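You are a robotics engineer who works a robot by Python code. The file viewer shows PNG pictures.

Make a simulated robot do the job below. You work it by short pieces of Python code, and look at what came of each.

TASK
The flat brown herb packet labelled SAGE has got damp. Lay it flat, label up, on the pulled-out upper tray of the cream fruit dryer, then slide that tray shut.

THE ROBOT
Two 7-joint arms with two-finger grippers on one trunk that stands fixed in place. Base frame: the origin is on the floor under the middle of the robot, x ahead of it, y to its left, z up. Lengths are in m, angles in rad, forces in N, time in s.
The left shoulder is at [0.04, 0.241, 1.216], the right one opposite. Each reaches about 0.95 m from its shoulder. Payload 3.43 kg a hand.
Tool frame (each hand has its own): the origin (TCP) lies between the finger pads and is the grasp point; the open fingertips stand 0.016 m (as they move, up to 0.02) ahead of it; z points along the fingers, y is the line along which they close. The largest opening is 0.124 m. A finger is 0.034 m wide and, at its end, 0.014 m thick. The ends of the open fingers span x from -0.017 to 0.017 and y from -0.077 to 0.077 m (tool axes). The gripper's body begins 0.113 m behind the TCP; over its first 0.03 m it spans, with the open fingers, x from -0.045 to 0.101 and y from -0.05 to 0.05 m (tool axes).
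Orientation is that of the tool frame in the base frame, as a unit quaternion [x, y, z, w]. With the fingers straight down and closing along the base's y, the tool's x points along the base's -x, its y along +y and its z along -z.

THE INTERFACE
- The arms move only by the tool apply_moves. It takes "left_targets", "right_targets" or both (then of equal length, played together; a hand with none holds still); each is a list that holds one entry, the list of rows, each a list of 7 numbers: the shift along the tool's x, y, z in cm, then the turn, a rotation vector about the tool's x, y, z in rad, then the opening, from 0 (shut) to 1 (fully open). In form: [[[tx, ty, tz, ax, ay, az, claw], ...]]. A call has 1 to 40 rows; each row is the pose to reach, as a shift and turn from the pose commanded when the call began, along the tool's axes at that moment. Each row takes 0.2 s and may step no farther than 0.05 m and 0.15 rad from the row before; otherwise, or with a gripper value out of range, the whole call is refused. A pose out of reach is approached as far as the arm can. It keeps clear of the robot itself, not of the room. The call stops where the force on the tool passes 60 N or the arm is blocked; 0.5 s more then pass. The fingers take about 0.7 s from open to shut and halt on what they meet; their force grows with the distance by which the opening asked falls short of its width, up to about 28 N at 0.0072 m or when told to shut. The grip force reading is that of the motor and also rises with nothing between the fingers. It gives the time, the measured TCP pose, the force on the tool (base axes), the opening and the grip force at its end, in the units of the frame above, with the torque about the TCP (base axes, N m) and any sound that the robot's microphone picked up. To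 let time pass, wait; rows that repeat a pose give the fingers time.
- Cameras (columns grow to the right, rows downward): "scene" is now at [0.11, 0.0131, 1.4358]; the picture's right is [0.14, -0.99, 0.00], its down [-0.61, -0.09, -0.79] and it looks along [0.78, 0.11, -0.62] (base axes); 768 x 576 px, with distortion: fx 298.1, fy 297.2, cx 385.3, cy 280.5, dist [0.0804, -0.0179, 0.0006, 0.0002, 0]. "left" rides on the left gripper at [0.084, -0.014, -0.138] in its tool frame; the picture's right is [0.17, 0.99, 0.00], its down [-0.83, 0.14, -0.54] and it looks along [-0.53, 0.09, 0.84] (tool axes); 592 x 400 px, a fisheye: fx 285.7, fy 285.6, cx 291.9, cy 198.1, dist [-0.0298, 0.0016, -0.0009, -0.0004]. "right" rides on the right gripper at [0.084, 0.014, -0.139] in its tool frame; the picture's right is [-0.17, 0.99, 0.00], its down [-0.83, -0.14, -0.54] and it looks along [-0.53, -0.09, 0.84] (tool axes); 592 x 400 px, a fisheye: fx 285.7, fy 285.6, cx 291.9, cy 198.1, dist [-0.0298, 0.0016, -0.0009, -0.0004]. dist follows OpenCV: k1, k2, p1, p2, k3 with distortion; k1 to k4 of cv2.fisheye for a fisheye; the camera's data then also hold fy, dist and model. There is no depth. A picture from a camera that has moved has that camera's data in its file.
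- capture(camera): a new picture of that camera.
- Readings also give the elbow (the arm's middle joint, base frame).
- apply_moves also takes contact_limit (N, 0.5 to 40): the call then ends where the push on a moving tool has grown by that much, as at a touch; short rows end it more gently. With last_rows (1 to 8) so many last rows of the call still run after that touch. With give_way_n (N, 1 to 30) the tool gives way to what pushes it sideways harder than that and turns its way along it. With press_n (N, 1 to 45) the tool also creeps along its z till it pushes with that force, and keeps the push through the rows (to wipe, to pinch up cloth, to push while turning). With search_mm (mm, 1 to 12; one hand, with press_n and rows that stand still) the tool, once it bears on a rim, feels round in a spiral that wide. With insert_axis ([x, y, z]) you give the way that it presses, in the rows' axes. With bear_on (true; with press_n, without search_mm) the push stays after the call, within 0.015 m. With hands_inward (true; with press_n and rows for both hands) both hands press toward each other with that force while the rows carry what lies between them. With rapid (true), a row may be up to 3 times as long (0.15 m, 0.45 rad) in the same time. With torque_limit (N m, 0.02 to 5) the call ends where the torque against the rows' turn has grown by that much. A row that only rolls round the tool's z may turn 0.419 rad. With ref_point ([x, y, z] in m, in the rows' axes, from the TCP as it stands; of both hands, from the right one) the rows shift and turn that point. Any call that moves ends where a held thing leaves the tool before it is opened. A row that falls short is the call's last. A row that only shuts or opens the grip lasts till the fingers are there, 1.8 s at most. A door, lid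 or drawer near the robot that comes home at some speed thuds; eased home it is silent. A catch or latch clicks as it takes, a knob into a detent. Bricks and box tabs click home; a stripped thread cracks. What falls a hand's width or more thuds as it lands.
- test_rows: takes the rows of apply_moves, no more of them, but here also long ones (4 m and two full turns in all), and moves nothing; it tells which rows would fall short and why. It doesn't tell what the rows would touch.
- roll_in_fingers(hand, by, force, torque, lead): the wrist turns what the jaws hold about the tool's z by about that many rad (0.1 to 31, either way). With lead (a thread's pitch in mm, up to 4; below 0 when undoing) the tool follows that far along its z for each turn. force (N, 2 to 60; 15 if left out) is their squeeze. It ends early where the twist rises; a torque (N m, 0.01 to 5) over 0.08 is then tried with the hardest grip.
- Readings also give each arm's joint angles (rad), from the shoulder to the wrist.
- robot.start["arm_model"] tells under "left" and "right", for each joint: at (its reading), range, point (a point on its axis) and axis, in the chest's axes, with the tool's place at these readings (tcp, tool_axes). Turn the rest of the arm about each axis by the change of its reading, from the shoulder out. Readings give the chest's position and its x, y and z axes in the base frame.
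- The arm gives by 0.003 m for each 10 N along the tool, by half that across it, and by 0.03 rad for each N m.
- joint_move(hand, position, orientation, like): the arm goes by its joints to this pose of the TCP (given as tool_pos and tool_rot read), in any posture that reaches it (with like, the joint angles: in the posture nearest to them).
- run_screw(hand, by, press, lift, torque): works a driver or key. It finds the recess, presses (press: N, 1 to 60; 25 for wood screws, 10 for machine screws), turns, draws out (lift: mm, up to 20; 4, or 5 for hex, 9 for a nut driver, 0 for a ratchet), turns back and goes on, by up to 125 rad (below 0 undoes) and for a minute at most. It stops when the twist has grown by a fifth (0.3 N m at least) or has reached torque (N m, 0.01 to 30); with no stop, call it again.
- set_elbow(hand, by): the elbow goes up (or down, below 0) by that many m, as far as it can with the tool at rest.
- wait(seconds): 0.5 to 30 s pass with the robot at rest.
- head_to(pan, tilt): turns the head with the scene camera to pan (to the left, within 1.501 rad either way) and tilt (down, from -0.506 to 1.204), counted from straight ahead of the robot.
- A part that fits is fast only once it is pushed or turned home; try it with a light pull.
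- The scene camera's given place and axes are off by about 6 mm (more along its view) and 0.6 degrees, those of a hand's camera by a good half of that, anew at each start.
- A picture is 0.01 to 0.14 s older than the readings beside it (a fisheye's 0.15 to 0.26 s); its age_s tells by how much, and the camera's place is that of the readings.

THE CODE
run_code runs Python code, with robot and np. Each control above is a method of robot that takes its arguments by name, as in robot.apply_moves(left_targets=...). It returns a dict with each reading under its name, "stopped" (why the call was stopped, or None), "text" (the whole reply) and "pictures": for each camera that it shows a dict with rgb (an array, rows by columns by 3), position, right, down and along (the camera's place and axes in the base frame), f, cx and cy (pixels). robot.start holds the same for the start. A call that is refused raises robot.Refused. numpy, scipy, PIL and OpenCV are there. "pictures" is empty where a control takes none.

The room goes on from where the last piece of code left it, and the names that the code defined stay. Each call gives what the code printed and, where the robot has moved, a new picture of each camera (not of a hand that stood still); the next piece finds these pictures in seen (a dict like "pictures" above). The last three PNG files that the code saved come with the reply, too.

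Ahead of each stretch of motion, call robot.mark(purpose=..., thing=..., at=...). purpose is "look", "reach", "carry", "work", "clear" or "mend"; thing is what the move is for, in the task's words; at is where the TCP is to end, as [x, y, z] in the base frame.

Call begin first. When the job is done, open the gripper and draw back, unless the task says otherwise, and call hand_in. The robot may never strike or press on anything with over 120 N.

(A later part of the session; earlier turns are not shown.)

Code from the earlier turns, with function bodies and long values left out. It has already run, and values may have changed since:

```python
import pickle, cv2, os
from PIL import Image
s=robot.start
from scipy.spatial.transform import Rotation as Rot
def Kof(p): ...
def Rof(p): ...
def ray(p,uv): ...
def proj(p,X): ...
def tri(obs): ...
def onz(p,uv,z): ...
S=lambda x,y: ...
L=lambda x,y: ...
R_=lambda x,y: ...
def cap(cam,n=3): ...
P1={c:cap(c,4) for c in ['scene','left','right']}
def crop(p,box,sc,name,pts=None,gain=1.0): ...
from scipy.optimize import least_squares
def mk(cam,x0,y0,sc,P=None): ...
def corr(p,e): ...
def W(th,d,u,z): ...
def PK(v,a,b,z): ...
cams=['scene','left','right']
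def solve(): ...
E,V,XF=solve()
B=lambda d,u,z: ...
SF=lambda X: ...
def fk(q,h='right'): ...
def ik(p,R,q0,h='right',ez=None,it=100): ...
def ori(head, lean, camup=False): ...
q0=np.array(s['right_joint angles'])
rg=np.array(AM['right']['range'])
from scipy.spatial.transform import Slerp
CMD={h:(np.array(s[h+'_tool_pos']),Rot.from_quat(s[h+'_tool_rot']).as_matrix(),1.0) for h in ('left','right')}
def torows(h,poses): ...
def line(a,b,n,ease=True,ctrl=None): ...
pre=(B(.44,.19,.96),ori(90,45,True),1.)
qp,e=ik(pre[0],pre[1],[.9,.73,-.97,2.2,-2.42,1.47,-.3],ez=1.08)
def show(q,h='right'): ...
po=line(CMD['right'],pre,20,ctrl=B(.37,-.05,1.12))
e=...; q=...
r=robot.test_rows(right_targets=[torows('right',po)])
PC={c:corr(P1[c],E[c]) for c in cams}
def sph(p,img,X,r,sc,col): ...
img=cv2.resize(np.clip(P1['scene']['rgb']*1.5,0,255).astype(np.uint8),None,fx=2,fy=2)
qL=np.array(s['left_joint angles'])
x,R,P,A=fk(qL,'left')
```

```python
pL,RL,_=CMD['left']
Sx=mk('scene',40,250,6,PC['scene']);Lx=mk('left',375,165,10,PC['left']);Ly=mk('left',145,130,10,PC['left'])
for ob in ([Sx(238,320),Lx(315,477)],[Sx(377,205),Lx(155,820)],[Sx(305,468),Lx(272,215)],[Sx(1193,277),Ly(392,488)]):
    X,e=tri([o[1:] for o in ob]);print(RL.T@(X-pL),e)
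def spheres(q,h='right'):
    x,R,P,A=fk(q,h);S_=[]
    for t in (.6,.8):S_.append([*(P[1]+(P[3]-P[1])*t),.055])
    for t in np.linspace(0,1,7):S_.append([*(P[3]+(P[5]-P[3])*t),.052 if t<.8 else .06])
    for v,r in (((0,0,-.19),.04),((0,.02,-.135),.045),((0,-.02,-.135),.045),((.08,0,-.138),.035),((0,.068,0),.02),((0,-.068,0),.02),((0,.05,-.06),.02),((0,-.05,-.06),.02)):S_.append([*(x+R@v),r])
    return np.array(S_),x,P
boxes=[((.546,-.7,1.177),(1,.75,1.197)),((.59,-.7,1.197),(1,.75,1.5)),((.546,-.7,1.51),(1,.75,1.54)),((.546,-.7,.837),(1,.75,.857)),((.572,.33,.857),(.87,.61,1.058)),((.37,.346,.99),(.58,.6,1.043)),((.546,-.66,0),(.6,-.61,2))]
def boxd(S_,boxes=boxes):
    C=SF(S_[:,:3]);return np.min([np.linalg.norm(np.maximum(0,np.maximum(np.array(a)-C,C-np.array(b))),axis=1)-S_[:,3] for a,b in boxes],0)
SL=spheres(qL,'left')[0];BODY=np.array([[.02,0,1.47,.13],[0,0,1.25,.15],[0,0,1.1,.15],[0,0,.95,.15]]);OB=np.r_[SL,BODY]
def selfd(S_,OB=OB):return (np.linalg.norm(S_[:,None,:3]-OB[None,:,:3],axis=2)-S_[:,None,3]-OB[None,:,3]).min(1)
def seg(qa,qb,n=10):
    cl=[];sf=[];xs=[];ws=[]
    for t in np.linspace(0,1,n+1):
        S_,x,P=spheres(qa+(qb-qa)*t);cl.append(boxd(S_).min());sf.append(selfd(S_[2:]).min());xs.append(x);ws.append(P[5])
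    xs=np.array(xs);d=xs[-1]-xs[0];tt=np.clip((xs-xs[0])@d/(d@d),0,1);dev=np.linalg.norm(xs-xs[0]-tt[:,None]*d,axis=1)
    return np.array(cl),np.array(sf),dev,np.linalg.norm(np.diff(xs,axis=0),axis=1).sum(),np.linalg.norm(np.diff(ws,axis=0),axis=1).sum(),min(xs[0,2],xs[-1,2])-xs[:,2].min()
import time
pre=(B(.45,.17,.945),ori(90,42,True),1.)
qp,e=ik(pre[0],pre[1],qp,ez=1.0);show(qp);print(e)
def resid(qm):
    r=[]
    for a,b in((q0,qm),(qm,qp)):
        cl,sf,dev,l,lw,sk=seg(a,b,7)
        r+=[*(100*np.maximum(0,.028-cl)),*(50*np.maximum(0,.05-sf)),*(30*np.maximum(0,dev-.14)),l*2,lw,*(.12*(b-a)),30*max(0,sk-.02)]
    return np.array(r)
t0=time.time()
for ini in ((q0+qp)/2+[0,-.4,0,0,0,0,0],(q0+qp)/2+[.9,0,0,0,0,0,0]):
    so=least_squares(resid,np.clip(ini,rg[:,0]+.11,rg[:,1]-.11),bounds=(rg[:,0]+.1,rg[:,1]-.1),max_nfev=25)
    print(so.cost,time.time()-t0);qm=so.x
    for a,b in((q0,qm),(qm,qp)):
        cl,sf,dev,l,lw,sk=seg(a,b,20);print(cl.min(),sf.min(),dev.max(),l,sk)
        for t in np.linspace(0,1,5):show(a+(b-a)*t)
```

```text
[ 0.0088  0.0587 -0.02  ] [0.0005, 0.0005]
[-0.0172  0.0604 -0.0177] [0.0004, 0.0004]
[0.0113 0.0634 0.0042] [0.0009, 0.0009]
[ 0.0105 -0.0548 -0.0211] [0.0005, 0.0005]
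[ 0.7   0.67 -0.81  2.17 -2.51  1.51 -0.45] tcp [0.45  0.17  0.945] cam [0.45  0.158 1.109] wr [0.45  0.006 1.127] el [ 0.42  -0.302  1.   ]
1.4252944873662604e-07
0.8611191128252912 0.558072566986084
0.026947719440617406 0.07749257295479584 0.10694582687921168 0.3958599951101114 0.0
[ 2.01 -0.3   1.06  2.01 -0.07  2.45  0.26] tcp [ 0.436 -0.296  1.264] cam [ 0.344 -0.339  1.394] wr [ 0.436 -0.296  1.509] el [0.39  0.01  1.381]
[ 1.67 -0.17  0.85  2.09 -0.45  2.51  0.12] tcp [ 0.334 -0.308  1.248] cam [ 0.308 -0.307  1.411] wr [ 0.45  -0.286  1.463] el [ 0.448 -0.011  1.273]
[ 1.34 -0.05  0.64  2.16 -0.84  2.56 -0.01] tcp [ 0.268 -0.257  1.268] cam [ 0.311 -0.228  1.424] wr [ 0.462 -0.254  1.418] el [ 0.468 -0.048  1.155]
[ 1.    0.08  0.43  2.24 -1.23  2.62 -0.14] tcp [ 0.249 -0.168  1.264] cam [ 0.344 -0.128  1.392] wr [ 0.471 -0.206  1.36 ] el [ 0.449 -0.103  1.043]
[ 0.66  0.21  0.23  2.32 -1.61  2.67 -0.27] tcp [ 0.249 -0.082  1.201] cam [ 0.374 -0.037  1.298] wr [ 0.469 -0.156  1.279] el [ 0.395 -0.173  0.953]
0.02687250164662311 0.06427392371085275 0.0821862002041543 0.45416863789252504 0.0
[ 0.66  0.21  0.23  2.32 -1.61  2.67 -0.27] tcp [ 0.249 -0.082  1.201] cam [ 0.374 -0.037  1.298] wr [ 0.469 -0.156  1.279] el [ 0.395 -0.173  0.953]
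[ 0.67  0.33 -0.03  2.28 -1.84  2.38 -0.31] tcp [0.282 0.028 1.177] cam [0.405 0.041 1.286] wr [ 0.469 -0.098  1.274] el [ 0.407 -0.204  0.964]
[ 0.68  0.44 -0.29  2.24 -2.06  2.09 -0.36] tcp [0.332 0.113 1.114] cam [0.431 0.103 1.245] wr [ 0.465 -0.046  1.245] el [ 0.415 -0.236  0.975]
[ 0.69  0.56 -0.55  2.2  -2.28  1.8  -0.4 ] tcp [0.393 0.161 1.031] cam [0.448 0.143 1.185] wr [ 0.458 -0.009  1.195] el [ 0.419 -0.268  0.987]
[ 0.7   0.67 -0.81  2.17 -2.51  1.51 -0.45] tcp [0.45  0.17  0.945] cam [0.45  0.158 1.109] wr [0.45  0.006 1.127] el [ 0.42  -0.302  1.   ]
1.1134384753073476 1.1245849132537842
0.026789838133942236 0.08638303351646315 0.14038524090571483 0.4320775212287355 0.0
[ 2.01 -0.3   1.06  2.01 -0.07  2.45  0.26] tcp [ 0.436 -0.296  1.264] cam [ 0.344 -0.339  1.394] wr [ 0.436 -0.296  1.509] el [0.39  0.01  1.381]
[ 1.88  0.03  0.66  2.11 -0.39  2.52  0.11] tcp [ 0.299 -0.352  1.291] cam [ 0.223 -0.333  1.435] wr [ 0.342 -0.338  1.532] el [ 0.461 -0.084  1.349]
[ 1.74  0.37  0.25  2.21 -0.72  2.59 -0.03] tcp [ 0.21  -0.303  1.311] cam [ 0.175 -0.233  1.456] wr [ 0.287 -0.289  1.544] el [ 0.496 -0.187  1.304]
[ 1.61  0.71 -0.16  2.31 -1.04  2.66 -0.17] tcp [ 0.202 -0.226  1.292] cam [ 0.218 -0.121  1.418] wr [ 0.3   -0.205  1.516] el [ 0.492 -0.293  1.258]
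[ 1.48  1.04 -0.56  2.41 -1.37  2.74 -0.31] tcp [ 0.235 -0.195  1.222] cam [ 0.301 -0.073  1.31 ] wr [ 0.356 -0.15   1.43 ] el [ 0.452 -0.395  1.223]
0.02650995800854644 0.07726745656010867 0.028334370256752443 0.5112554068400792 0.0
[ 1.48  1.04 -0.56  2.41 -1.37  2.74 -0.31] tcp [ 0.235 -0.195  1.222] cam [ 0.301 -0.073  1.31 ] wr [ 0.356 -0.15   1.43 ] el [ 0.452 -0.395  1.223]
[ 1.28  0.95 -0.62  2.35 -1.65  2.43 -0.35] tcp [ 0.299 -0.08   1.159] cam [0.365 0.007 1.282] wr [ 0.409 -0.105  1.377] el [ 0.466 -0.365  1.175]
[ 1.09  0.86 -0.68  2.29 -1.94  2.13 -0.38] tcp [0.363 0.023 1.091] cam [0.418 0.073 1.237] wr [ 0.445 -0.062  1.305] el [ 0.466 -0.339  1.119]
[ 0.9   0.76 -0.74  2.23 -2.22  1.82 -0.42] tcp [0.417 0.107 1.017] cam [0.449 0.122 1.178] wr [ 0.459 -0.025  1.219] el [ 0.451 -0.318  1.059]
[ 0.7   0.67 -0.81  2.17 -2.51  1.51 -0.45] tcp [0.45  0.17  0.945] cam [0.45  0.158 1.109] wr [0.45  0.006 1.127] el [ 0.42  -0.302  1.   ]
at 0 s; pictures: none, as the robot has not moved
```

```python
for uv in [(604,243),(450,204),(398,193),(353,181),(307,173),(536,197)]:print(SF(onz(PC['scene'],uv,V['zu'])))
for uv in [(293,297),(107,300),(380,304)]:print(SF(onz(PC['right'],uv,V['zu'])))
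pre=(B(.44,.17,.94),ori(90,42,True),1.)
qp,e=ik(pre[0],pre[1],qp,ez=1.02);show(qp);print(e)
def resid(qm):
    r=[]
    for a,b in((q0,qm),(qm,qp)):
        cl,sf,dev,l,lw,sk=seg(a,b,9)
        r+=[*(100*np.maximum(0,.038-cl)),*(50*np.maximum(0,.05-sf)),*(30*np.maximum(0,dev-.14)),l*2,lw,*(.12*(b-a)),30*max(0,sk-.02)]
    return np.array(r)
so=least_squares(resid,np.clip(qm,rg[:,0]+.13,rg[:,1]-.13),bounds=(rg[:,0]+.12,rg[:,1]-.12),max_nfev=30);qm=so.x
for a,b in((q0,qm),(qm,qp)):
    cl,sf,dev,l,lw,sk=seg(a,b,20);print(cl.round(3),sf.min(),dev.max(),l,sk)
    for t in np.linspace(0,1,7):show(a+(b-a)*t)
```

```text
[0.5974 0.0057 1.1968]
[0.6102 0.2536 1.1968]
[0.6031 0.3655 1.1968]
[0.6064 0.4856 1.1968]
[0.5866 0.6072 1.1968]
[0.7256 0.1268 1.1968]
[ 0.6159 -0.2456  1.1968]
[ 0.737  -0.5081  1.1968]
[ 0.6082 -0.1315  1.1968]
[ 0.77  0.72 -0.92  2.19 -2.47  1.41 -0.34] tcp [0.44 0.17 0.94] cam [0.44  0.158 1.104] wr [0.44  0.006 1.122] el [ 0.43  -0.312  1.02 ]
1.0273404885120754e-07
[0.05  0.076 0.095 0.101 0.089 0.078 0.068 0.06  0.053 0.048 0.045 0.043 0.043 0.044 0.043 0.039 0.037 0.039 0.044 0.052 0.064] 0.08347008607628892 0.1427344298669803 0.45072059033408163 0.0
[ 2.01 -0.3   1.06  2.01 -0.07  2.45  0.26] tcp [ 0.436 -0.296  1.264] cam [ 0.344 -0.339  1.394] wr [ 0.436 -0.296  1.509] el [0.39  0.01  1.381]
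[ 1.93 -0.06  0.7   2.07 -0.25  2.5   0.2 ] tcp [ 0.34  -0.356  1.3  ] cam [ 0.246 -0.339  1.433] wr [ 0.352 -0.327  1.543] el [ 0.441 -0.057  1.367]
[ 1.85  0.18  0.35  2.14 -0.44  2.55  0.15] tcp [ 0.254 -0.352  1.329] cam [ 0.182 -0.277  1.457] wr [ 0.29  -0.295  1.565] el [ 0.476 -0.128  1.343]
[ 1.77  0.43 -0.01  2.2  -0.62  2.6   0.1 ] tcp [ 0.204 -0.306  1.342] cam [ 0.176 -0.186  1.451] wr [ 0.273 -0.225  1.563] el [ 0.493 -0.202  1.313]
[ 1.7   0.67 -0.36  2.27 -0.81  2.64  0.05] tcp [ 0.195 -0.252  1.329] cam [ 0.218 -0.108  1.406] wr [ 0.303 -0.151  1.525] el [ 0.493 -0.276  1.281]
[ 1.62  0.91 -0.72  2.33 -0.99  2.69  0.  ] tcp [ 0.21  -0.219  1.291] cam [ 0.281 -0.073  1.321] wr [ 0.361 -0.106  1.448] el [ 0.473 -0.351  1.25 ]
[ 1.54  1.16 -1.08  2.39 -1.18  2.74 -0.05] tcp [ 0.221 -0.219  1.236] cam [ 0.325 -0.094  1.215] wr [ 0.413 -0.108  1.339] el [ 0.433 -0.421  1.224]
[0.064 0.058 0.052 0.047 0.044 0.041 0.038 0.037 0.037 0.037 0.038 0.037 0.036 0.035 0.036 0.037 0.038 0.041 0.046 0.052 0.059] 0.07382543145795475 0.047627886927715066 0.5476814642543474 0.0
[ 1.54  1.16 -1.08  2.39 -1.18  2.74 -0.05] tcp [ 0.221 -0.219  1.236] cam [ 0.325 -0.094  1.215] wr [ 0.413 -0.108  1.339] el [ 0.433 -0.421  1.224]
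[ 1.41  1.09 -1.05  2.36 -1.39  2.52 -0.1 ] tcp [ 0.25  -0.157  1.157] cam [ 0.359 -0.036  1.182] wr [ 0.428 -0.085  1.31 ] el [ 0.448 -0.4    1.199]
[ 1.28  1.01 -1.02  2.33 -1.61  2.3  -0.15] tcp [ 0.287 -0.088  1.087] cam [0.39  0.019 1.158] wr [ 0.439 -0.063  1.277] el [ 0.457 -0.379  1.169]
[ 1.15  0.94 -1.    2.29 -1.82  2.08 -0.2 ] tcp [ 0.328 -0.017  1.028] cam [0.416 0.067 1.139] wr [ 0.446 -0.043  1.241] el [ 0.461 -0.36   1.135]
[ 1.03  0.87 -0.97  2.26 -2.04  1.85 -0.24] tcp [0.369 0.053 0.985] cam [0.433 0.107 1.126] wr [ 0.449 -0.025  1.203] el [ 0.458 -0.342  1.098]
[ 0.9   0.8  -0.95  2.22 -2.25  1.63 -0.29] tcp [0.407 0.116 0.956] cam [0.442 0.137 1.115] wr [ 0.447 -0.008  1.163] el [ 0.447 -0.326  1.059]
[ 0.77  0.72 -0.92  2.19 -2.47  1.41 -0.34] tcp [0.44 0.17 0.94] cam [0.44  0.158 1.104] wr [0.44  0.006 1.122] el [ 0.43  -0.312  1.02 ]
at 0 s; pictures: none, as the robot has not moved
```

```python
def rep(r,h='right'):
    global LAST;LAST=r
    print('stopped',r['stopped'],'t',r['time'],'tcp',SF(r[h+'_tool_pos']),'F',SF(r[h+'_force']).round(1),'T',r[h+'_wrist_torque'],'w',r[h+'_width'],r[h+'_grip_force'],'el',SF(r[h+'_elbow']),'q',r[h+'_joint angles'])
    for k in r:
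        if k not in s:print(k,r[k])
def jm(h,q,pose=None):
    x,R=fk(q,h)[:2] if pose is None else pose[:2]
    r=robot.joint_move(hand=h,position=[*map(float,x)],orientation=[*map(float,Rot.from_matrix(R).as_quat())],like=[*map(float,q)])
    CMD[h]=(x,Rot.from_matrix(R).as_matrix(),CMD[h][2]);rep(r,h);return r
robot.mark(purpose='reach',thing='herb packet labelled SAGE',at=[*map(float,B(.671,.197,.893))])
r=jm('right',qm)
if r['stopped'] is None and np.abs(np.array(r['right_joint angles'])-qm).max()<.08:
    r=jm('right',qp,pre)
```

```text
Traceback (most recent call last):
  File "code13", line 11, in <module>
    r=jm('right',qm)
  File "code13", line 8, in jm
    r=robot.joint_move(hand=h,position=[*map(float,x)],orientation=[*map(float,Rot.from_matrix(R).as_quat())],like=[*map(float,q)])
Refused: it found no way there; nothing moved
at 0 s; pictures: scene
```

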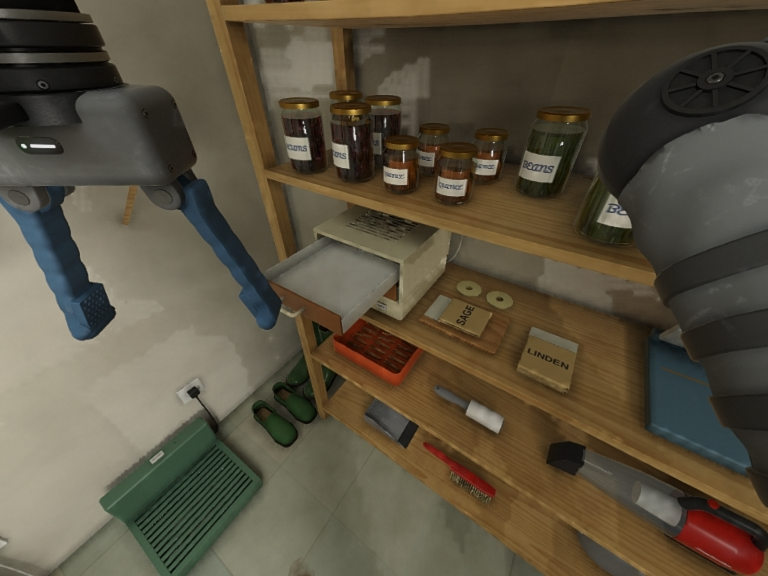

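```python
def seg(qa,qb,n=10):
    cl=[];sf=[];xs=[];ws=[]
    for t in np.linspace(0,1,n+1):
        S_,x,P=spheres(qa+(qb-qa)*t);cl.append(boxd(S_).min())
        own=np.array([[*(P[1]+(P[3]-P[1])*k),.075-.025*k] for k in np.linspace(0,1,7)]+[[*P[0],.08]])
        sf.append(min(selfd(S_[2:]).min(),selfd(S_[9:],own).min()));xs.append(x);ws.append(P[5])
    xs=np.array(xs);d=xs[-1]-xs[0];tt=np.clip((xs-xs[0])@d/(d@d),0,1);dev=np.linalg.norm(xs-xs[0]-tt[:,None]*d,axis=1)
    return np.array(cl),np.array(sf),dev,np.linalg.norm(np.diff(xs,axis=0),axis=1).sum(),np.linalg.norm(np.diff(ws,axis=0),axis=1).sum(),min(xs[0,2],xs[-1,2])-xs[:,2].min()
def resid(qm):
    r=[]
    for a,b in((q0,qm),(qm,qp)):
        cl,sf,dev,l,lw,sk=seg(a,b,9)
        r+=[*(100*np.maximum(0,.038-cl)),*(100*np.maximum(0,.055-sf)),*(30*np.maximum(0,dev-.15)),l*2,lw,*(.12*(b-a)),30*max(0,sk-.02)]
    return np.array(r)
cands=[]
for ini in (qm+[0,0,0,-.3,0,-.5,0],np.array([.66,.21,.23,2.2,-1.61,2.5,-.27])):
    so=least_squares(resid,np.clip(ini,rg[:,0]+.21,rg[:,1]-.21),bounds=(rg[:,0]+.2,rg[:,1]-.2),max_nfev=40);cands.append(so.x);print('cost',so.cost)
    for a,b in((q0,so.x),(so.x,qp)):
        cl,sf,dev,l,lw,sk=seg(a,b,20);print(cl.min(),sf.min(),dev.max(),l,sk)
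        for t in np.linspace(0,1,6):show(a+(b-a)*t)
```

```text
cost 4.290524917094706
0.03544018161522706 0.0550112750171612 0.1650758081705897 0.5329614601903695 0.0
[ 2.01 -0.3   1.06  2.01 -0.07  2.45  0.26] tcp [ 0.436 -0.296  1.264] cam [ 0.344 -0.339  1.394] wr [ 0.436 -0.296  1.509] el [0.39  0.01  1.381]
[ 1.91 -0.02  0.8   2.07 -0.09  2.32  0.05] tcp [ 0.343 -0.387  1.276] cam [ 0.263 -0.397  1.42 ] wr [ 0.373 -0.353  1.517] el [ 0.452 -0.07   1.357]
[ 1.8   0.26  0.53  2.13 -0.12  2.2  -0.16] tcp [ 0.237 -0.415  1.306] cam [ 0.186 -0.394  1.461] wr [ 0.318 -0.357  1.53 ] el [ 0.488 -0.159  1.321]
[ 1.7   0.55  0.27  2.19 -0.15  2.07 -0.37] tcp [ 0.15  -0.383  1.346] cam [ 0.142 -0.34   1.504] wr [ 0.291 -0.323  1.537] el [ 0.497 -0.252  1.284]
[ 1.59  0.83 -0.    2.25 -0.17  1.94 -0.57] tcp [ 0.107 -0.309  1.38 ] cam [ 0.148 -0.261  1.532] wr [ 0.3   -0.273  1.527] el [ 0.477 -0.342  1.252]
[ 1.49  1.12 -0.27  2.31 -0.2   1.82 -0.78] tcp [ 0.113 -0.221  1.392] cam [ 0.197 -0.186  1.529] wr [ 0.337 -0.234  1.489] el [ 0.431 -0.424  1.231]
0.0210872384472999 0.04852878724951802 0.09171838594816871 0.7143438024502579 0.0
[ 1.49  1.12 -0.27  2.31 -0.2   1.82 -0.78] tcp [ 0.113 -0.221  1.392] cam [ 0.197 -0.186  1.529] wr [ 0.337 -0.234  1.489] el [ 0.431 -0.424  1.231]
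[ 1.34  1.04 -0.4   2.29 -0.65  1.74 -0.69] tcp [ 0.192 -0.095  1.34 ] cam [ 0.28  -0.086  1.479] wr [ 0.399 -0.177  1.445] el [ 0.45  -0.397  1.199]
[ 1.2   0.96 -0.53  2.26 -1.11  1.66 -0.61] tcp [0.277 0.011 1.258] cam [0.355 0.002 1.402] wr [ 0.443 -0.121  1.38 ] el [ 0.46  -0.372  1.16 ]
[ 1.06  0.88 -0.66  2.24 -1.56  1.57 -0.52] tcp [0.352 0.089 1.153] cam [0.412 0.072 1.306] wr [ 0.466 -0.071  1.3  ] el [ 0.46  -0.349  1.115]
[ 0.91  0.8  -0.79  2.21 -2.02  1.49 -0.43] tcp [0.409 0.14  1.042] cam [0.442 0.123 1.202] wr [ 0.466 -0.028  1.212] el [ 0.451 -0.329  1.068]
[ 0.77  0.72 -0.92  2.19 -2.47  1.41 -0.34] tcp [0.44 0.17 0.94] cam [0.44  0.158 1.104] wr [0.44  0.006 1.122] el [ 0.43  -0.312  1.02 ]
cost 1.3026287821880902
0.03568265753412491 0.052008336296513455 0.15117097437404556 0.5395760266130076 0.0
[ 2.01 -0.3   1.06  2.01 -0.07  2.45  0.26] tcp [ 0.436 -0.296  1.264] cam [ 0.344 -0.339  1.394] wr [ 0.436 -0.296  1.509] el [0.39  0.01  1.381]
[ 1.77 -0.23  0.82  2.04 -0.29  2.33  0.07] tcp [ 0.348 -0.326  1.282] cam [ 0.313 -0.331  1.443] wr [ 0.439 -0.269  1.502] el [0.43  0.003 1.308]
[ 1.53 -0.15  0.59  2.06 -0.51  2.21 -0.11] tcp [ 0.277 -0.299  1.332] cam [ 0.307 -0.277  1.492] wr [ 0.449 -0.22   1.488] el [ 0.453 -0.01   1.227]
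[ 1.29 -0.08  0.35  2.09 -0.73  2.09 -0.29] tcp [ 0.24  -0.218  1.377] cam [ 0.327 -0.188  1.514] wr [ 0.464 -0.155  1.454] el [ 0.457 -0.032  1.144]
[ 1.06 -0.    0.11  2.12 -0.95  1.97 -0.47] tcp [ 0.231 -0.102  1.384] cam [ 0.356 -0.084  1.489] wr [ 0.475 -0.083  1.394] el [ 0.442 -0.061  1.062]
[ 0.82  0.07 -0.13  2.14 -1.17  1.86 -0.65] tcp [0.231 0.018 1.333] cam [0.372 0.015 1.417] wr [ 0.472 -0.016  1.305] el [ 0.409 -0.099  0.987]
0.03774571863367843 0.0532937628420794 0.10697049120984886 0.533774368073216 0.0
[ 0.82  0.07 -0.13  2.14 -1.17  1.86 -0.65] tcp [0.231 0.018 1.333] cam [0.372 0.015 1.417] wr [ 0.472 -0.016  1.305] el [ 0.409 -0.099  0.987]
[ 0.81  0.2  -0.29  2.15 -1.43  1.77 -0.59] tcp [0.24  0.107 1.278] cam [0.369 0.084 1.378] wr [0.461 0.003 1.287] el [ 0.421 -0.141  0.988]
[ 0.8   0.33 -0.44  2.16 -1.69  1.68 -0.53] tcp [0.272 0.172 1.198] cam [0.379 0.136 1.319] wr [0.453 0.018 1.257] el [ 0.43  -0.183  0.991]
[ 0.79  0.46 -0.6   2.17 -1.95  1.59 -0.47] tcp [0.322 0.203 1.107] cam [0.397 0.166 1.248] wr [0.448 0.025 1.218] el [ 0.434 -0.226  0.997]
[ 0.78  0.59 -0.76  2.18 -2.21  1.5  -0.41] tcp [0.381 0.201 1.018] cam [0.42  0.172 1.175] wr [0.444 0.021 1.172] el [ 0.434 -0.269  1.007]
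[ 0.77  0.72 -0.92  2.19 -2.47  1.41 -0.34] tcp [0.44 0.17 0.94] cam [0.44  0.158 1.104] wr [0.44  0.006 1.122] el [ 0.43  -0.312  1.02 ]
at 0 s; pictures: none, as the robot has not moved
```

```python
qm=cands[1]
robot.mark(purpose='reach',thing='herb packet labelled SAGE',at=[*map(float,B(.671,.197,.893))])
r=jm('right',qm)
if r['stopped'] is None and np.abs(np.array(r['right_joint angles'])-qm).max()<.08:
    r=jm('right',qp,pre)
```

```text
stopped None t 5.6 tcp [0.2298 0.0189 1.3339] F [ 0.2 -0.4  0. ] T [-0.03, 0.02, -0.01] w 0.1242 0.0 el [ 0.4403 -0.339   1.3738] q [2.272, 0.84, -2.136, 2.14, -0.028, 1.773, -2.208]
at 6 s; pictures: scene, right
```

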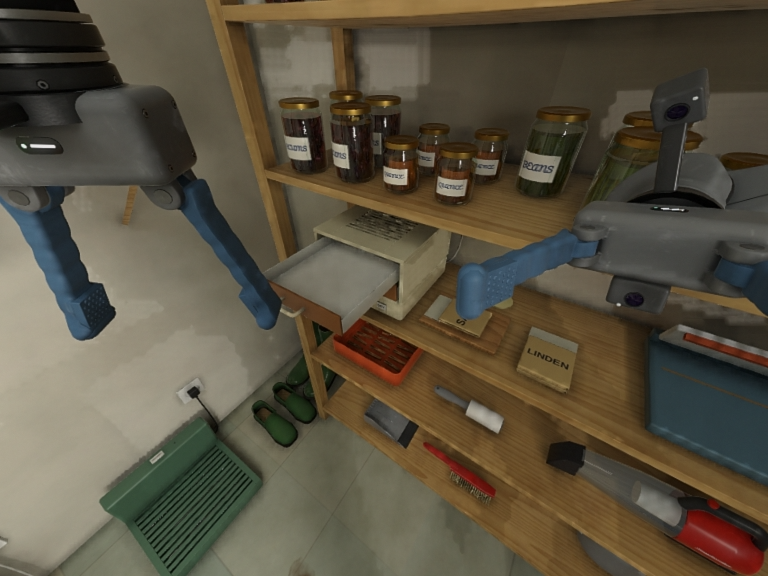

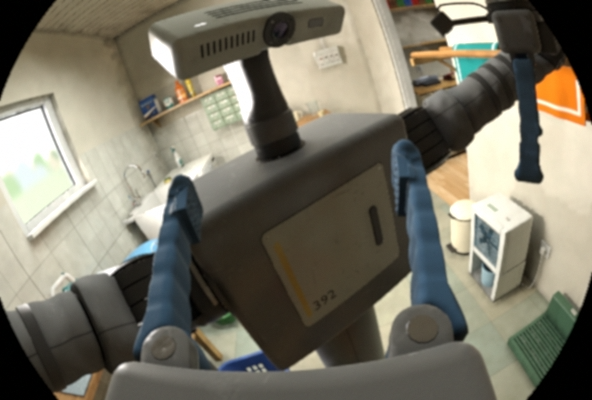

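```python
q1=np.array(r['right_joint angles']);show(q1);print()
cl,sf,dev,l,lw,sk=seg(q0,q1,20);print('past',cl.min(),sf.min(),dev.max(),l,sk)
cl,sf,dev,l,lw,sk=seg(q1,qp,20);print(cl.min(),sf.min(),dev.max(),l,sk)
for t in np.linspace(0,1,8):show(q1+(qp-q1)*t)
def wline(a,b,n,ctrl=None,off=.245):
    wa=(a[0]-a[1][:,2]*off,a[1],a[2]);wb=(b[0]-b[1][:,2]*off,b[1],b[2])
    return [(p+R[:,2]*off,R,g) for p,R,g in line(wa,wb,n,ctrl=ctrl)]
def sim(po,q,h='right',ev=2):
    for i,(p,R,g) in enumerate(po):
        q,e=ik(p,R,q,h)
        if i%ev==ev-1 or i==len(po)-1:print('%.3f %.3f'%(e,boxd(spheres(q,h)[0]).min()),end=' ');show(q,h)
    return q
def steps(h,po):
    a=[CMD[h]]+po
    return max(np.linalg.norm(x[0]-y[0]) for x,y in zip(a,a[1:])),max(Rot.from_matrix(x[1].T@y[1]).magnitude() for x,y in zip(a,a[1:]))
po=wline(CMD['right'],pre,18,ctrl=B(.42,.0,1.22));print(steps('right',po))
sim(po,q1)
print(robot.test_rows(right_targets=[torows('right',po)])['text'])
```

```text
[ 2.27  0.84 -2.14  2.14 -0.03  1.77 -2.21] tcp [0.23  0.018 1.334] cam [0.372 0.015 1.418] wr [ 0.472 -0.016  1.306] el [ 0.44  -0.342  1.373]

past 0.050443222534683335 -0.07700605769477166 0.33037251364360315 0.9007485913829625 0.0
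7.912369687075593e-05 0.036316992434817036 0.12163225898579645 0.554924377874891 0.0
[ 2.27  0.84 -2.14  2.14 -0.03  1.77 -2.21] tcp [0.23  0.018 1.334] cam [0.372 0.015 1.418] wr [ 0.472 -0.016  1.306] el [ 0.44  -0.342  1.373]
[ 2.06  0.82 -1.96  2.15 -0.38  1.72 -1.94] tcp [0.22  0.01  1.242] cam [0.336 0.042 1.355] wr [0.463 0.007 1.276] el [ 0.466 -0.323  1.331]
[ 1.84  0.81 -1.79  2.15 -0.73  1.67 -1.68] tcp [0.226 0.013 1.157] cam [0.311 0.062 1.289] wr [0.453 0.023 1.248] el [ 0.484 -0.308  1.283]
[ 1.63  0.79 -1.62  2.16 -1.07  1.62 -1.41] tcp [0.245 0.035 1.081] cam [0.301 0.084 1.228] wr [0.445 0.033 1.222] el [ 0.493 -0.298  1.23 ]
[ 1.41  0.77 -1.44  2.17 -1.42  1.57 -1.14] tcp [0.274 0.072 1.021] cam [0.309 0.113 1.177] wr [0.44  0.036 1.198] el [ 0.493 -0.293  1.175]
[ 1.2   0.76 -1.27  2.18 -1.77  1.51 -0.88] tcp [0.316 0.116 0.979] cam [0.336 0.142 1.14 ] wr [0.437 0.033 1.175] el [ 0.482 -0.294  1.12 ]
[ 0.99  0.74 -1.1   2.18 -2.12  1.46 -0.61] tcp [0.371 0.154 0.954] cam [0.382 0.161 1.118] wr [0.438 0.023 1.149] el [ 0.461 -0.301  1.068]
[ 0.77  0.72 -0.92  2.19 -2.47  1.41 -0.34] tcp [0.44 0.17 0.94] cam [0.44  0.158 1.104] wr [0.44  0.006 1.122] el [ 0.43  -0.312  1.02 ]
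(np.float64(0.03671092353041092), 0.1170291909316838)
0.000 0.065 [ 2.29  0.82 -2.19  2.17  0.01  1.63 -2.18] tcp [0.227 0.041 1.308] cam [0.363 0.029 1.399] wr [ 0.465 -0.014  1.294] el [ 0.439 -0.336  1.38 ]
0.000 0.060 [ 2.32  0.78 -2.27  2.2   0.07  1.42 -2.13] tcp [0.227 0.073 1.267] cam [0.353 0.052 1.37 ] wr [ 0.457 -0.011  1.277] el [ 0.438 -0.325  1.39 ]
0.000 0.054 [ 2.33  0.72 -2.35  2.22  0.15  1.16 -2.09] tcp [0.236 0.109 1.215] cam [0.347 0.078 1.332] wr [ 0.448 -0.008  1.255] el [ 0.438 -0.309  1.4  ]
0.000 0.050 [ 2.33  0.66 -2.42  2.24  0.25  0.88 -2.05] tcp [0.258 0.142 1.156] cam [0.35  0.105 1.288] wr [ 0.441 -0.004  1.23 ] el [ 0.441 -0.289  1.405]
0.000 0.050 [ 2.29  0.61 -2.47  2.25  0.36  0.59 -2.01] tcp [0.292 0.166 1.096] cam [0.361 0.127 1.24 ] wr [ 0.436 -0.001  1.204] el [ 0.448 -0.269  1.403]
0.000 0.049 [ 2.24  0.57 -2.5   2.25  0.47  0.32 -1.98] tcp [0.334 0.178 1.04 ] cam [0.38  0.144 1.195] wr [0.434 0.002 1.178] el [ 0.457 -0.254  1.392]
0.000 0.045 [ 2.17  0.56 -2.5   2.23  0.56  0.06 -1.94] tcp [0.377 0.18  0.994] cam [0.403 0.153 1.155] wr [0.435 0.004 1.154] el [ 0.467 -0.245  1.375]
0.000 0.042 [ 2.11  0.56 -2.49  2.21  0.61 -0.14 -1.89] tcp [0.415 0.176 0.96 ] cam [0.425 0.157 1.124] wr [0.438 0.005 1.135] el [ 0.476 -0.241  1.357]
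0.000 0.041 [ 2.07  0.56 -2.48  2.19  0.63 -0.26 -1.85] tcp [0.44 0.17 0.94] cam [0.44  0.158 1.104] wr [0.44  0.006 1.122] el [ 0.481 -0.239  1.346]
every row is in reach
at 6 s; pictures: scene
```

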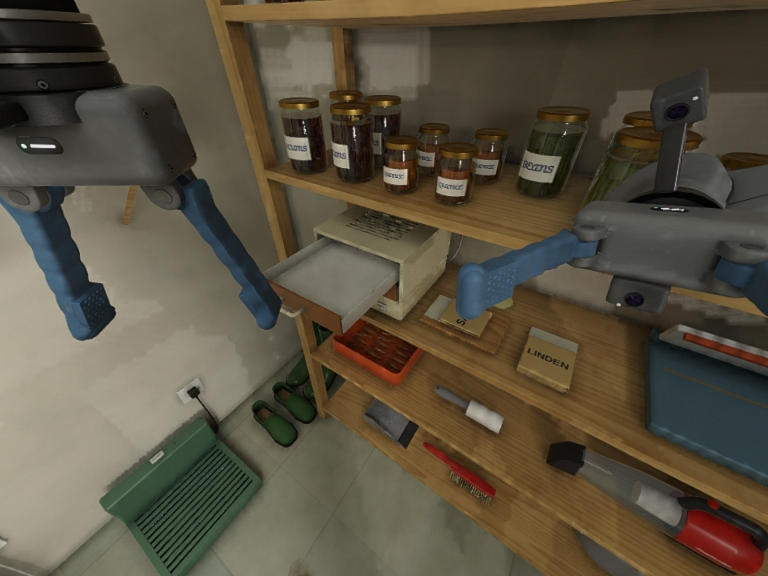

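```python
sl=Slerp([0,1],Rot.from_matrix([CMD['right'][1],pre[1]]))
for w,t in (((.472,-.016,1.306),0),((.44,-.04,1.22),.6),((.43,-.06,1.2),.7),((.43,-.06,1.13),.8),((.43,-.06,1.13),1.)):
    R=sl(t).as_matrix();mid=(B(*w)+R[:,2]*.245,R,1.);q=q1
    for p,R_2,g in wline(CMD['right'],mid,12):q,e=ik(p,R_2,q)
    print(w,t);z0=fk(q)[2][3,2];cl=[]
    for i,ez in enumerate(np.linspace(z0,1.0,19)):
        q,e=ik(mid[0],R,q,ez=ez);cl.append(boxd(spheres(q)[0]).min())
        if i%6==0:show(q)
    print(min(cl),seg(q,q+1e-4,1)[1])
```

```text
(0.472, -0.016, 1.306) 0
[ 2.27  0.84 -2.14  2.14 -0.03  1.77 -2.21] tcp [0.231 0.018 1.334] cam [0.373 0.015 1.418] wr [ 0.472 -0.016  1.306] el [ 0.44  -0.342  1.373]
[ 1.69  0.92 -1.43  2.14 -0.19  1.56 -1.74] tcp [0.231 0.018 1.334] cam [0.373 0.015 1.418] wr [ 0.472 -0.016  1.306] el [ 0.476 -0.345  1.248]
[ 1.17  0.75 -0.78  2.14 -0.49  1.5  -1.28] tcp [0.231 0.018 1.334] cam [0.373 0.015 1.418] wr [ 0.472 -0.016  1.306] el [ 0.482 -0.296  1.124]
[ 0.85  0.22 -0.23  2.14 -1.03  1.74 -0.74] tcp [0.231 0.018 1.334] cam [0.373 0.015 1.418] wr [ 0.472 -0.016  1.306] el [ 0.432 -0.144  1.   ]
0.011113921682352638 [0.0772 0.0772]
(0.44, -0.04, 1.22) 0.6
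[ 2.4   0.71 -2.56  2.31  0.24  0.62 -1.92] tcp [0.305 0.129 1.106] cam [0.369 0.092 1.253] wr [ 0.44 -0.04  1.22] el [ 0.428 -0.313  1.412]
[ 1.88  0.98 -1.91  2.31 -0.74  0.67 -1.01] tcp [0.305 0.129 1.106] cam [0.369 0.092 1.253] wr [ 0.44 -0.04  1.22] el [ 0.461 -0.369  1.275]
[ 1.17  0.96 -1.09  2.31 -1.33  1.05 -0.67] tcp [0.305 0.129 1.106] cam [0.369 0.092 1.253] wr [ 0.44 -0.04  1.22] el [ 0.46  -0.363  1.137]
[ 0.7   0.62 -0.49  2.31 -1.8   1.62 -0.67] tcp [0.305 0.129 1.106] cam [0.369 0.092 1.253] wr [ 0.44 -0.04  1.22] el [ 0.423 -0.291  1.   ]
0.030690943877145584 [0.0965 0.0965]
(0.43, -0.06, 1.2) 0.7
[ 2.36  0.79 -2.57  2.37  0.05  0.39 -1.66] tcp [0.326 0.116 1.065] cam [0.374 0.081 1.219] wr [ 0.43 -0.06  1.2 ] el [ 0.434 -0.336  1.389]
[ 1.84  1.05 -1.93  2.37 -1.08  0.61 -0.71] tcp [0.326 0.116 1.065] cam [0.374 0.081 1.219] wr [ 0.43 -0.06  1.2 ] el [ 0.452 -0.388  1.26 ]
[ 1.09  1.02 -1.08  2.37 -1.55  1.04 -0.54] tcp [0.326 0.116 1.065] cam [0.374 0.081 1.219] wr [ 0.43 -0.06  1.2 ] el [ 0.445 -0.386  1.13 ]
[ 0.63  0.71 -0.49  2.37 -1.93  1.6  -0.63] tcp [0.326 0.116 1.065] cam [0.374 0.081 1.219] wr [ 0.43 -0.06  1.2 ] el [ 0.409 -0.327  1.   ]
0.042365925490580984 [0.1105 0.1105]
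(0.43, -0.06, 1.13) 0.8
[ 2.15  0.76 -2.57  2.33  0.06  0.11 -1.66] tcp [0.359 0.122 0.981] cam [0.39 0.09 1.14] wr [ 0.43  -0.057  1.133] el [ 0.464 -0.313  1.346]
[ 1.7   1.02 -2.02  2.33 -1.53  0.49 -0.38] tcp [0.36  0.118 0.976] cam [0.391 0.088 1.135] wr [ 0.43 -0.06  1.13] el [ 0.461 -0.377  1.23 ]
[ 1.03  1.04 -1.25  2.33 -1.81  0.92 -0.44] tcp [0.36  0.117 0.976] cam [0.391 0.088 1.135] wr [ 0.43 -0.06  1.13] el [ 0.436 -0.394  1.115]
[ 0.53  0.82 -0.64  2.33 -2.09  1.41 -0.63] tcp [0.36  0.117 0.976] cam [0.391 0.088 1.135] wr [ 0.43 -0.06  1.13] el [ 0.388 -0.365  1.   ]
0.0366432097553805 [0.1434 0.1434]
(0.43, -0.06, 1.13) 1.0
[ 2.14  0.77 -2.57  2.33  0.77 -0.28 -2.11] tcp [0.43  0.104 0.948] cam [0.43  0.092 1.113] wr [ 0.43 -0.06  1.13] el [ 0.464 -0.316  1.342]
[ 1.69  1.02 -2.    2.33  1.32 -0.67 -2.62] tcp [0.43  0.104 0.948] cam [0.43  0.092 1.112] wr [ 0.43 -0.06  1.13] el [ 0.461 -0.378  1.228]
[ 1.03  1.04 -1.24  2.33  1.47 -1.07 -2.72] tcp [0.43  0.104 0.948] cam [0.43  0.092 1.112] wr [ 0.43 -0.06  1.13] el [ 0.435 -0.394  1.114]
[ 0.53  0.82 -0.64  2.33  1.58 -1.52 -2.74] tcp [0.43  0.104 0.948] cam [0.43  0.092 1.112] wr [ 0.43 -0.06  1.13] el [ 0.388 -0.365  1.   ]
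0.03664311617459253 [0.2066 0.2066]
at 6 s; pictures: none, as the robot has not moved
```

```python
def go(h,po,**kw):
    r=robot.apply_moves(**{h+'_targets':[torows(h,po)]},**kw)
    if r['stopped'] is None: CMD[h]=po[-1]
    else: CMD[h]=(np.array(r[h+'_tool_pos']),Rot.from_quat(r[h+'_tool_rot']).as_matrix(),CMD[h][2])
    rep(r,h);print('err',SF(np.array(r[h+'_tool_pos'])-po[-1][0]),SF((Rot.from_quat(r[h+'_tool_rot'])*Rot.from_matrix(po[-1][1]).inv()).as_rotvec()));return r
R=sl(.58).as_matrix();mid=(B(.433,-.052,1.21)+R[:,2]*.245,R,1.)
po=wline(CMD['right'],mid,10);print(steps('right',po))
t=robot.test_rows(right_targets=[torows('right',po)])['text'];print(t)
if t.startswith('every'):
    robot.mark(purpose='reach',thing='herb packet labelled SAGE',at=[*map(float,B(.671,.197,.893))])
    r=go('right',po)
```

```text
(np.float64(0.03441552059343779), 0.12139653309054878)
every row is in reach
stopped None t 8.1 tcp [0.2911 0.1164 1.1009] F [-0.6  0.1  0. ] T [0.0, 0.02, 0.04] w 0.1242 0.0 el [ 0.4463 -0.3594  1.3399] q [2.182, 0.904, -2.304, 2.342, -0.246, 0.588, -1.478]
right joints allow a turn about the tool's z of [4.887, -2.094]
err [-0.0005  0.001   0.0003] [0.0032 0.0055 0.005 ]
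at 8 s; pictures: scene, right
```

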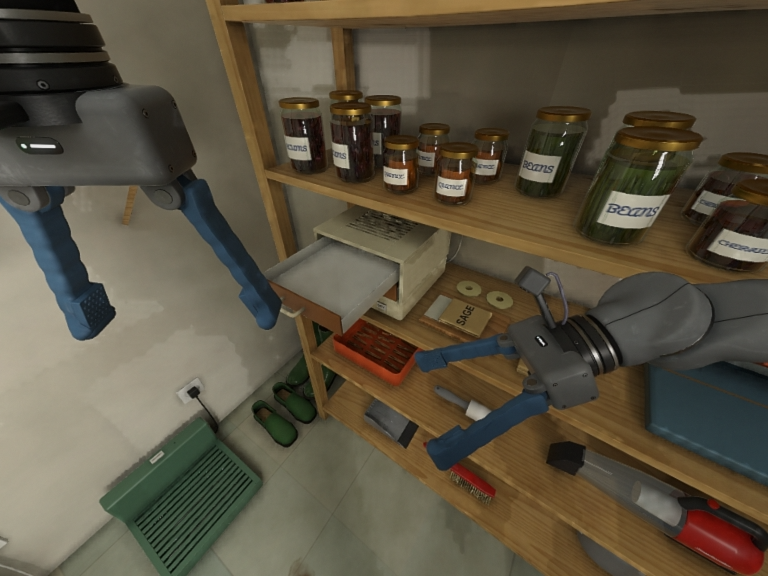

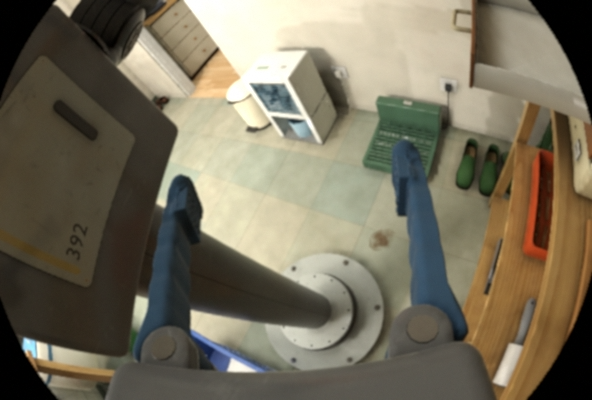

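```python
PR2=cap('right',3)
robot.mark(purpose='reach',thing='herb packet labelled SAGE',at=[*map(float,B(.671,.197,.893))])
r=robot.set_elbow(hand='right',by=-.31);rep(r)
q=np.array(r['right_joint angles'])
pre=(B(.50,.175,.925),ori(90,43,True),1.)
po=wline(CMD['right'],pre,12,ctrl=B(.42,-.01,1.11));print(steps('right',po));sim(po,q)
print(robot.test_rows(right_targets=[torows('right',po)])['text'])
```

```text
stopped None t 10.9 tcp [0.2913 0.1163 1.1011] F [-0.3  0.5 -0.4] T [-0.04, -0.03, 0.01] w 0.1242 0.1 el [ 0.4254 -0.3292  1.0277] q [0.733, 0.761, -0.595, 2.342, -1.637, 1.438, -0.677]
(np.float64(0.030520123599457816), 0.07271947481768035)
0.000 0.055 [ 0.72  0.76 -0.65  2.33 -1.74  1.4  -0.65] tcp [0.304 0.129 1.07 ] cam [0.364 0.091 1.218] wr [ 0.431 -0.043  1.189] el [ 0.423 -0.333  1.023]
0.000 0.054 [ 0.7   0.76 -0.73  2.3  -1.9   1.36 -0.61] tcp [0.33  0.147 1.026] cam [0.378 0.112 1.179] wr [ 0.433 -0.03   1.16 ] el [ 0.42  -0.331  1.017]
0.000 0.052 [ 0.7   0.75 -0.81  2.23 -2.06  1.33 -0.57] tcp [0.37  0.163 0.983] cam [0.403 0.131 1.141] wr [ 0.443 -0.016  1.134] el [ 0.419 -0.327  1.013]
0.000 0.044 [ 0.72  0.74 -0.85  2.14 -2.2   1.32 -0.53] tcp [0.419 0.172 0.951] cam [0.437 0.147 1.113] wr [ 0.462 -0.005  1.115] el [ 0.422 -0.32   1.013]
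0.000 0.034 [ 0.75  0.72 -0.88  2.06 -2.29  1.32 -0.51] tcp [0.467 0.175 0.933] cam [0.474 0.156 1.096] wr [0.483 0.004 1.107] el [ 0.428 -0.314  1.017]
0.000 0.026 [ 0.78  0.72 -0.89  2.   -2.34  1.32 -0.51] tcp [0.5   0.175 0.925] cam [0.5   0.16  1.089] wr [0.5   0.008 1.104] el [ 0.432 -0.309  1.021]
every row is in reach
at 11 s; pictures: scene
```

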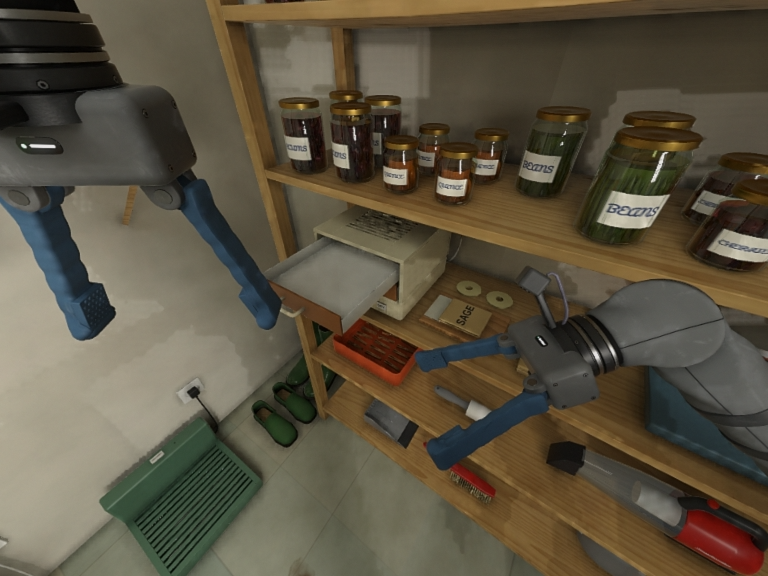

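```python
pre=(B(.495,.18,.925),ori(90,45,True),1.)
po=wline(CMD['right'],pre,10,ctrl=B(.42,-.01,1.11));print(steps('right',po))
robot.mark(purpose='reach',thing='herb packet labelled SAGE',at=[*map(float,B(.671,.197,.893))])
r=go('right',po)
PR3=cap('right',3);PS3=cap('scene',2);PL3=cap('left',2)
q=np.array(r['right_joint angles']);x,R,P,A=fk(q)
for p,c,nm,box in((PS3,'scene','a.png',(1200,700,2304,1500)),(PL3,'left','b.png',(0,100,900,800))):
    img=cv2.resize(np.clip(p['rgb']*1.5,0,255).astype(np.uint8),None,fx=3,fy=3)
    for r_,col in((.002,(255,255,255)),(.05,(255,0,0)),(.06,(0,255,0))):sph(corr(p,E[c]),img,P[5],r_,3,col)
    Image.fromarray(img).crop(box).save(nm)
pk=lambda v:[PK(v,a*v['pw']/2,b*v['pl']/2,v['pz']) for a in(-1,1) for b in(-1,1)]
crop(corr(PR3,E['right']),(350,100,592,330),5,'c.png',pk(V))
```

```text
(np.float64(0.036244401659933784), 0.08537523042921225)
stopped None t 13.5 tcp [0.4959 0.1798 0.9251] F [0.  0.2 0.4] T [0.0, 0.01, 0.01] w 0.1242 0.1 el [ 0.429  -0.3087  1.0157] q [0.757, 0.712, -0.883, 2.005, -2.339, 1.288, -0.501]
right joints allow a turn about the tool's z of [4.014, -4.363]
err [ 0.0009 -0.0002  0.0001] [-0.0041  0.0007  0.0042]
at 13 s; pictures: scene, right, a.png, b.png, c.png
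```

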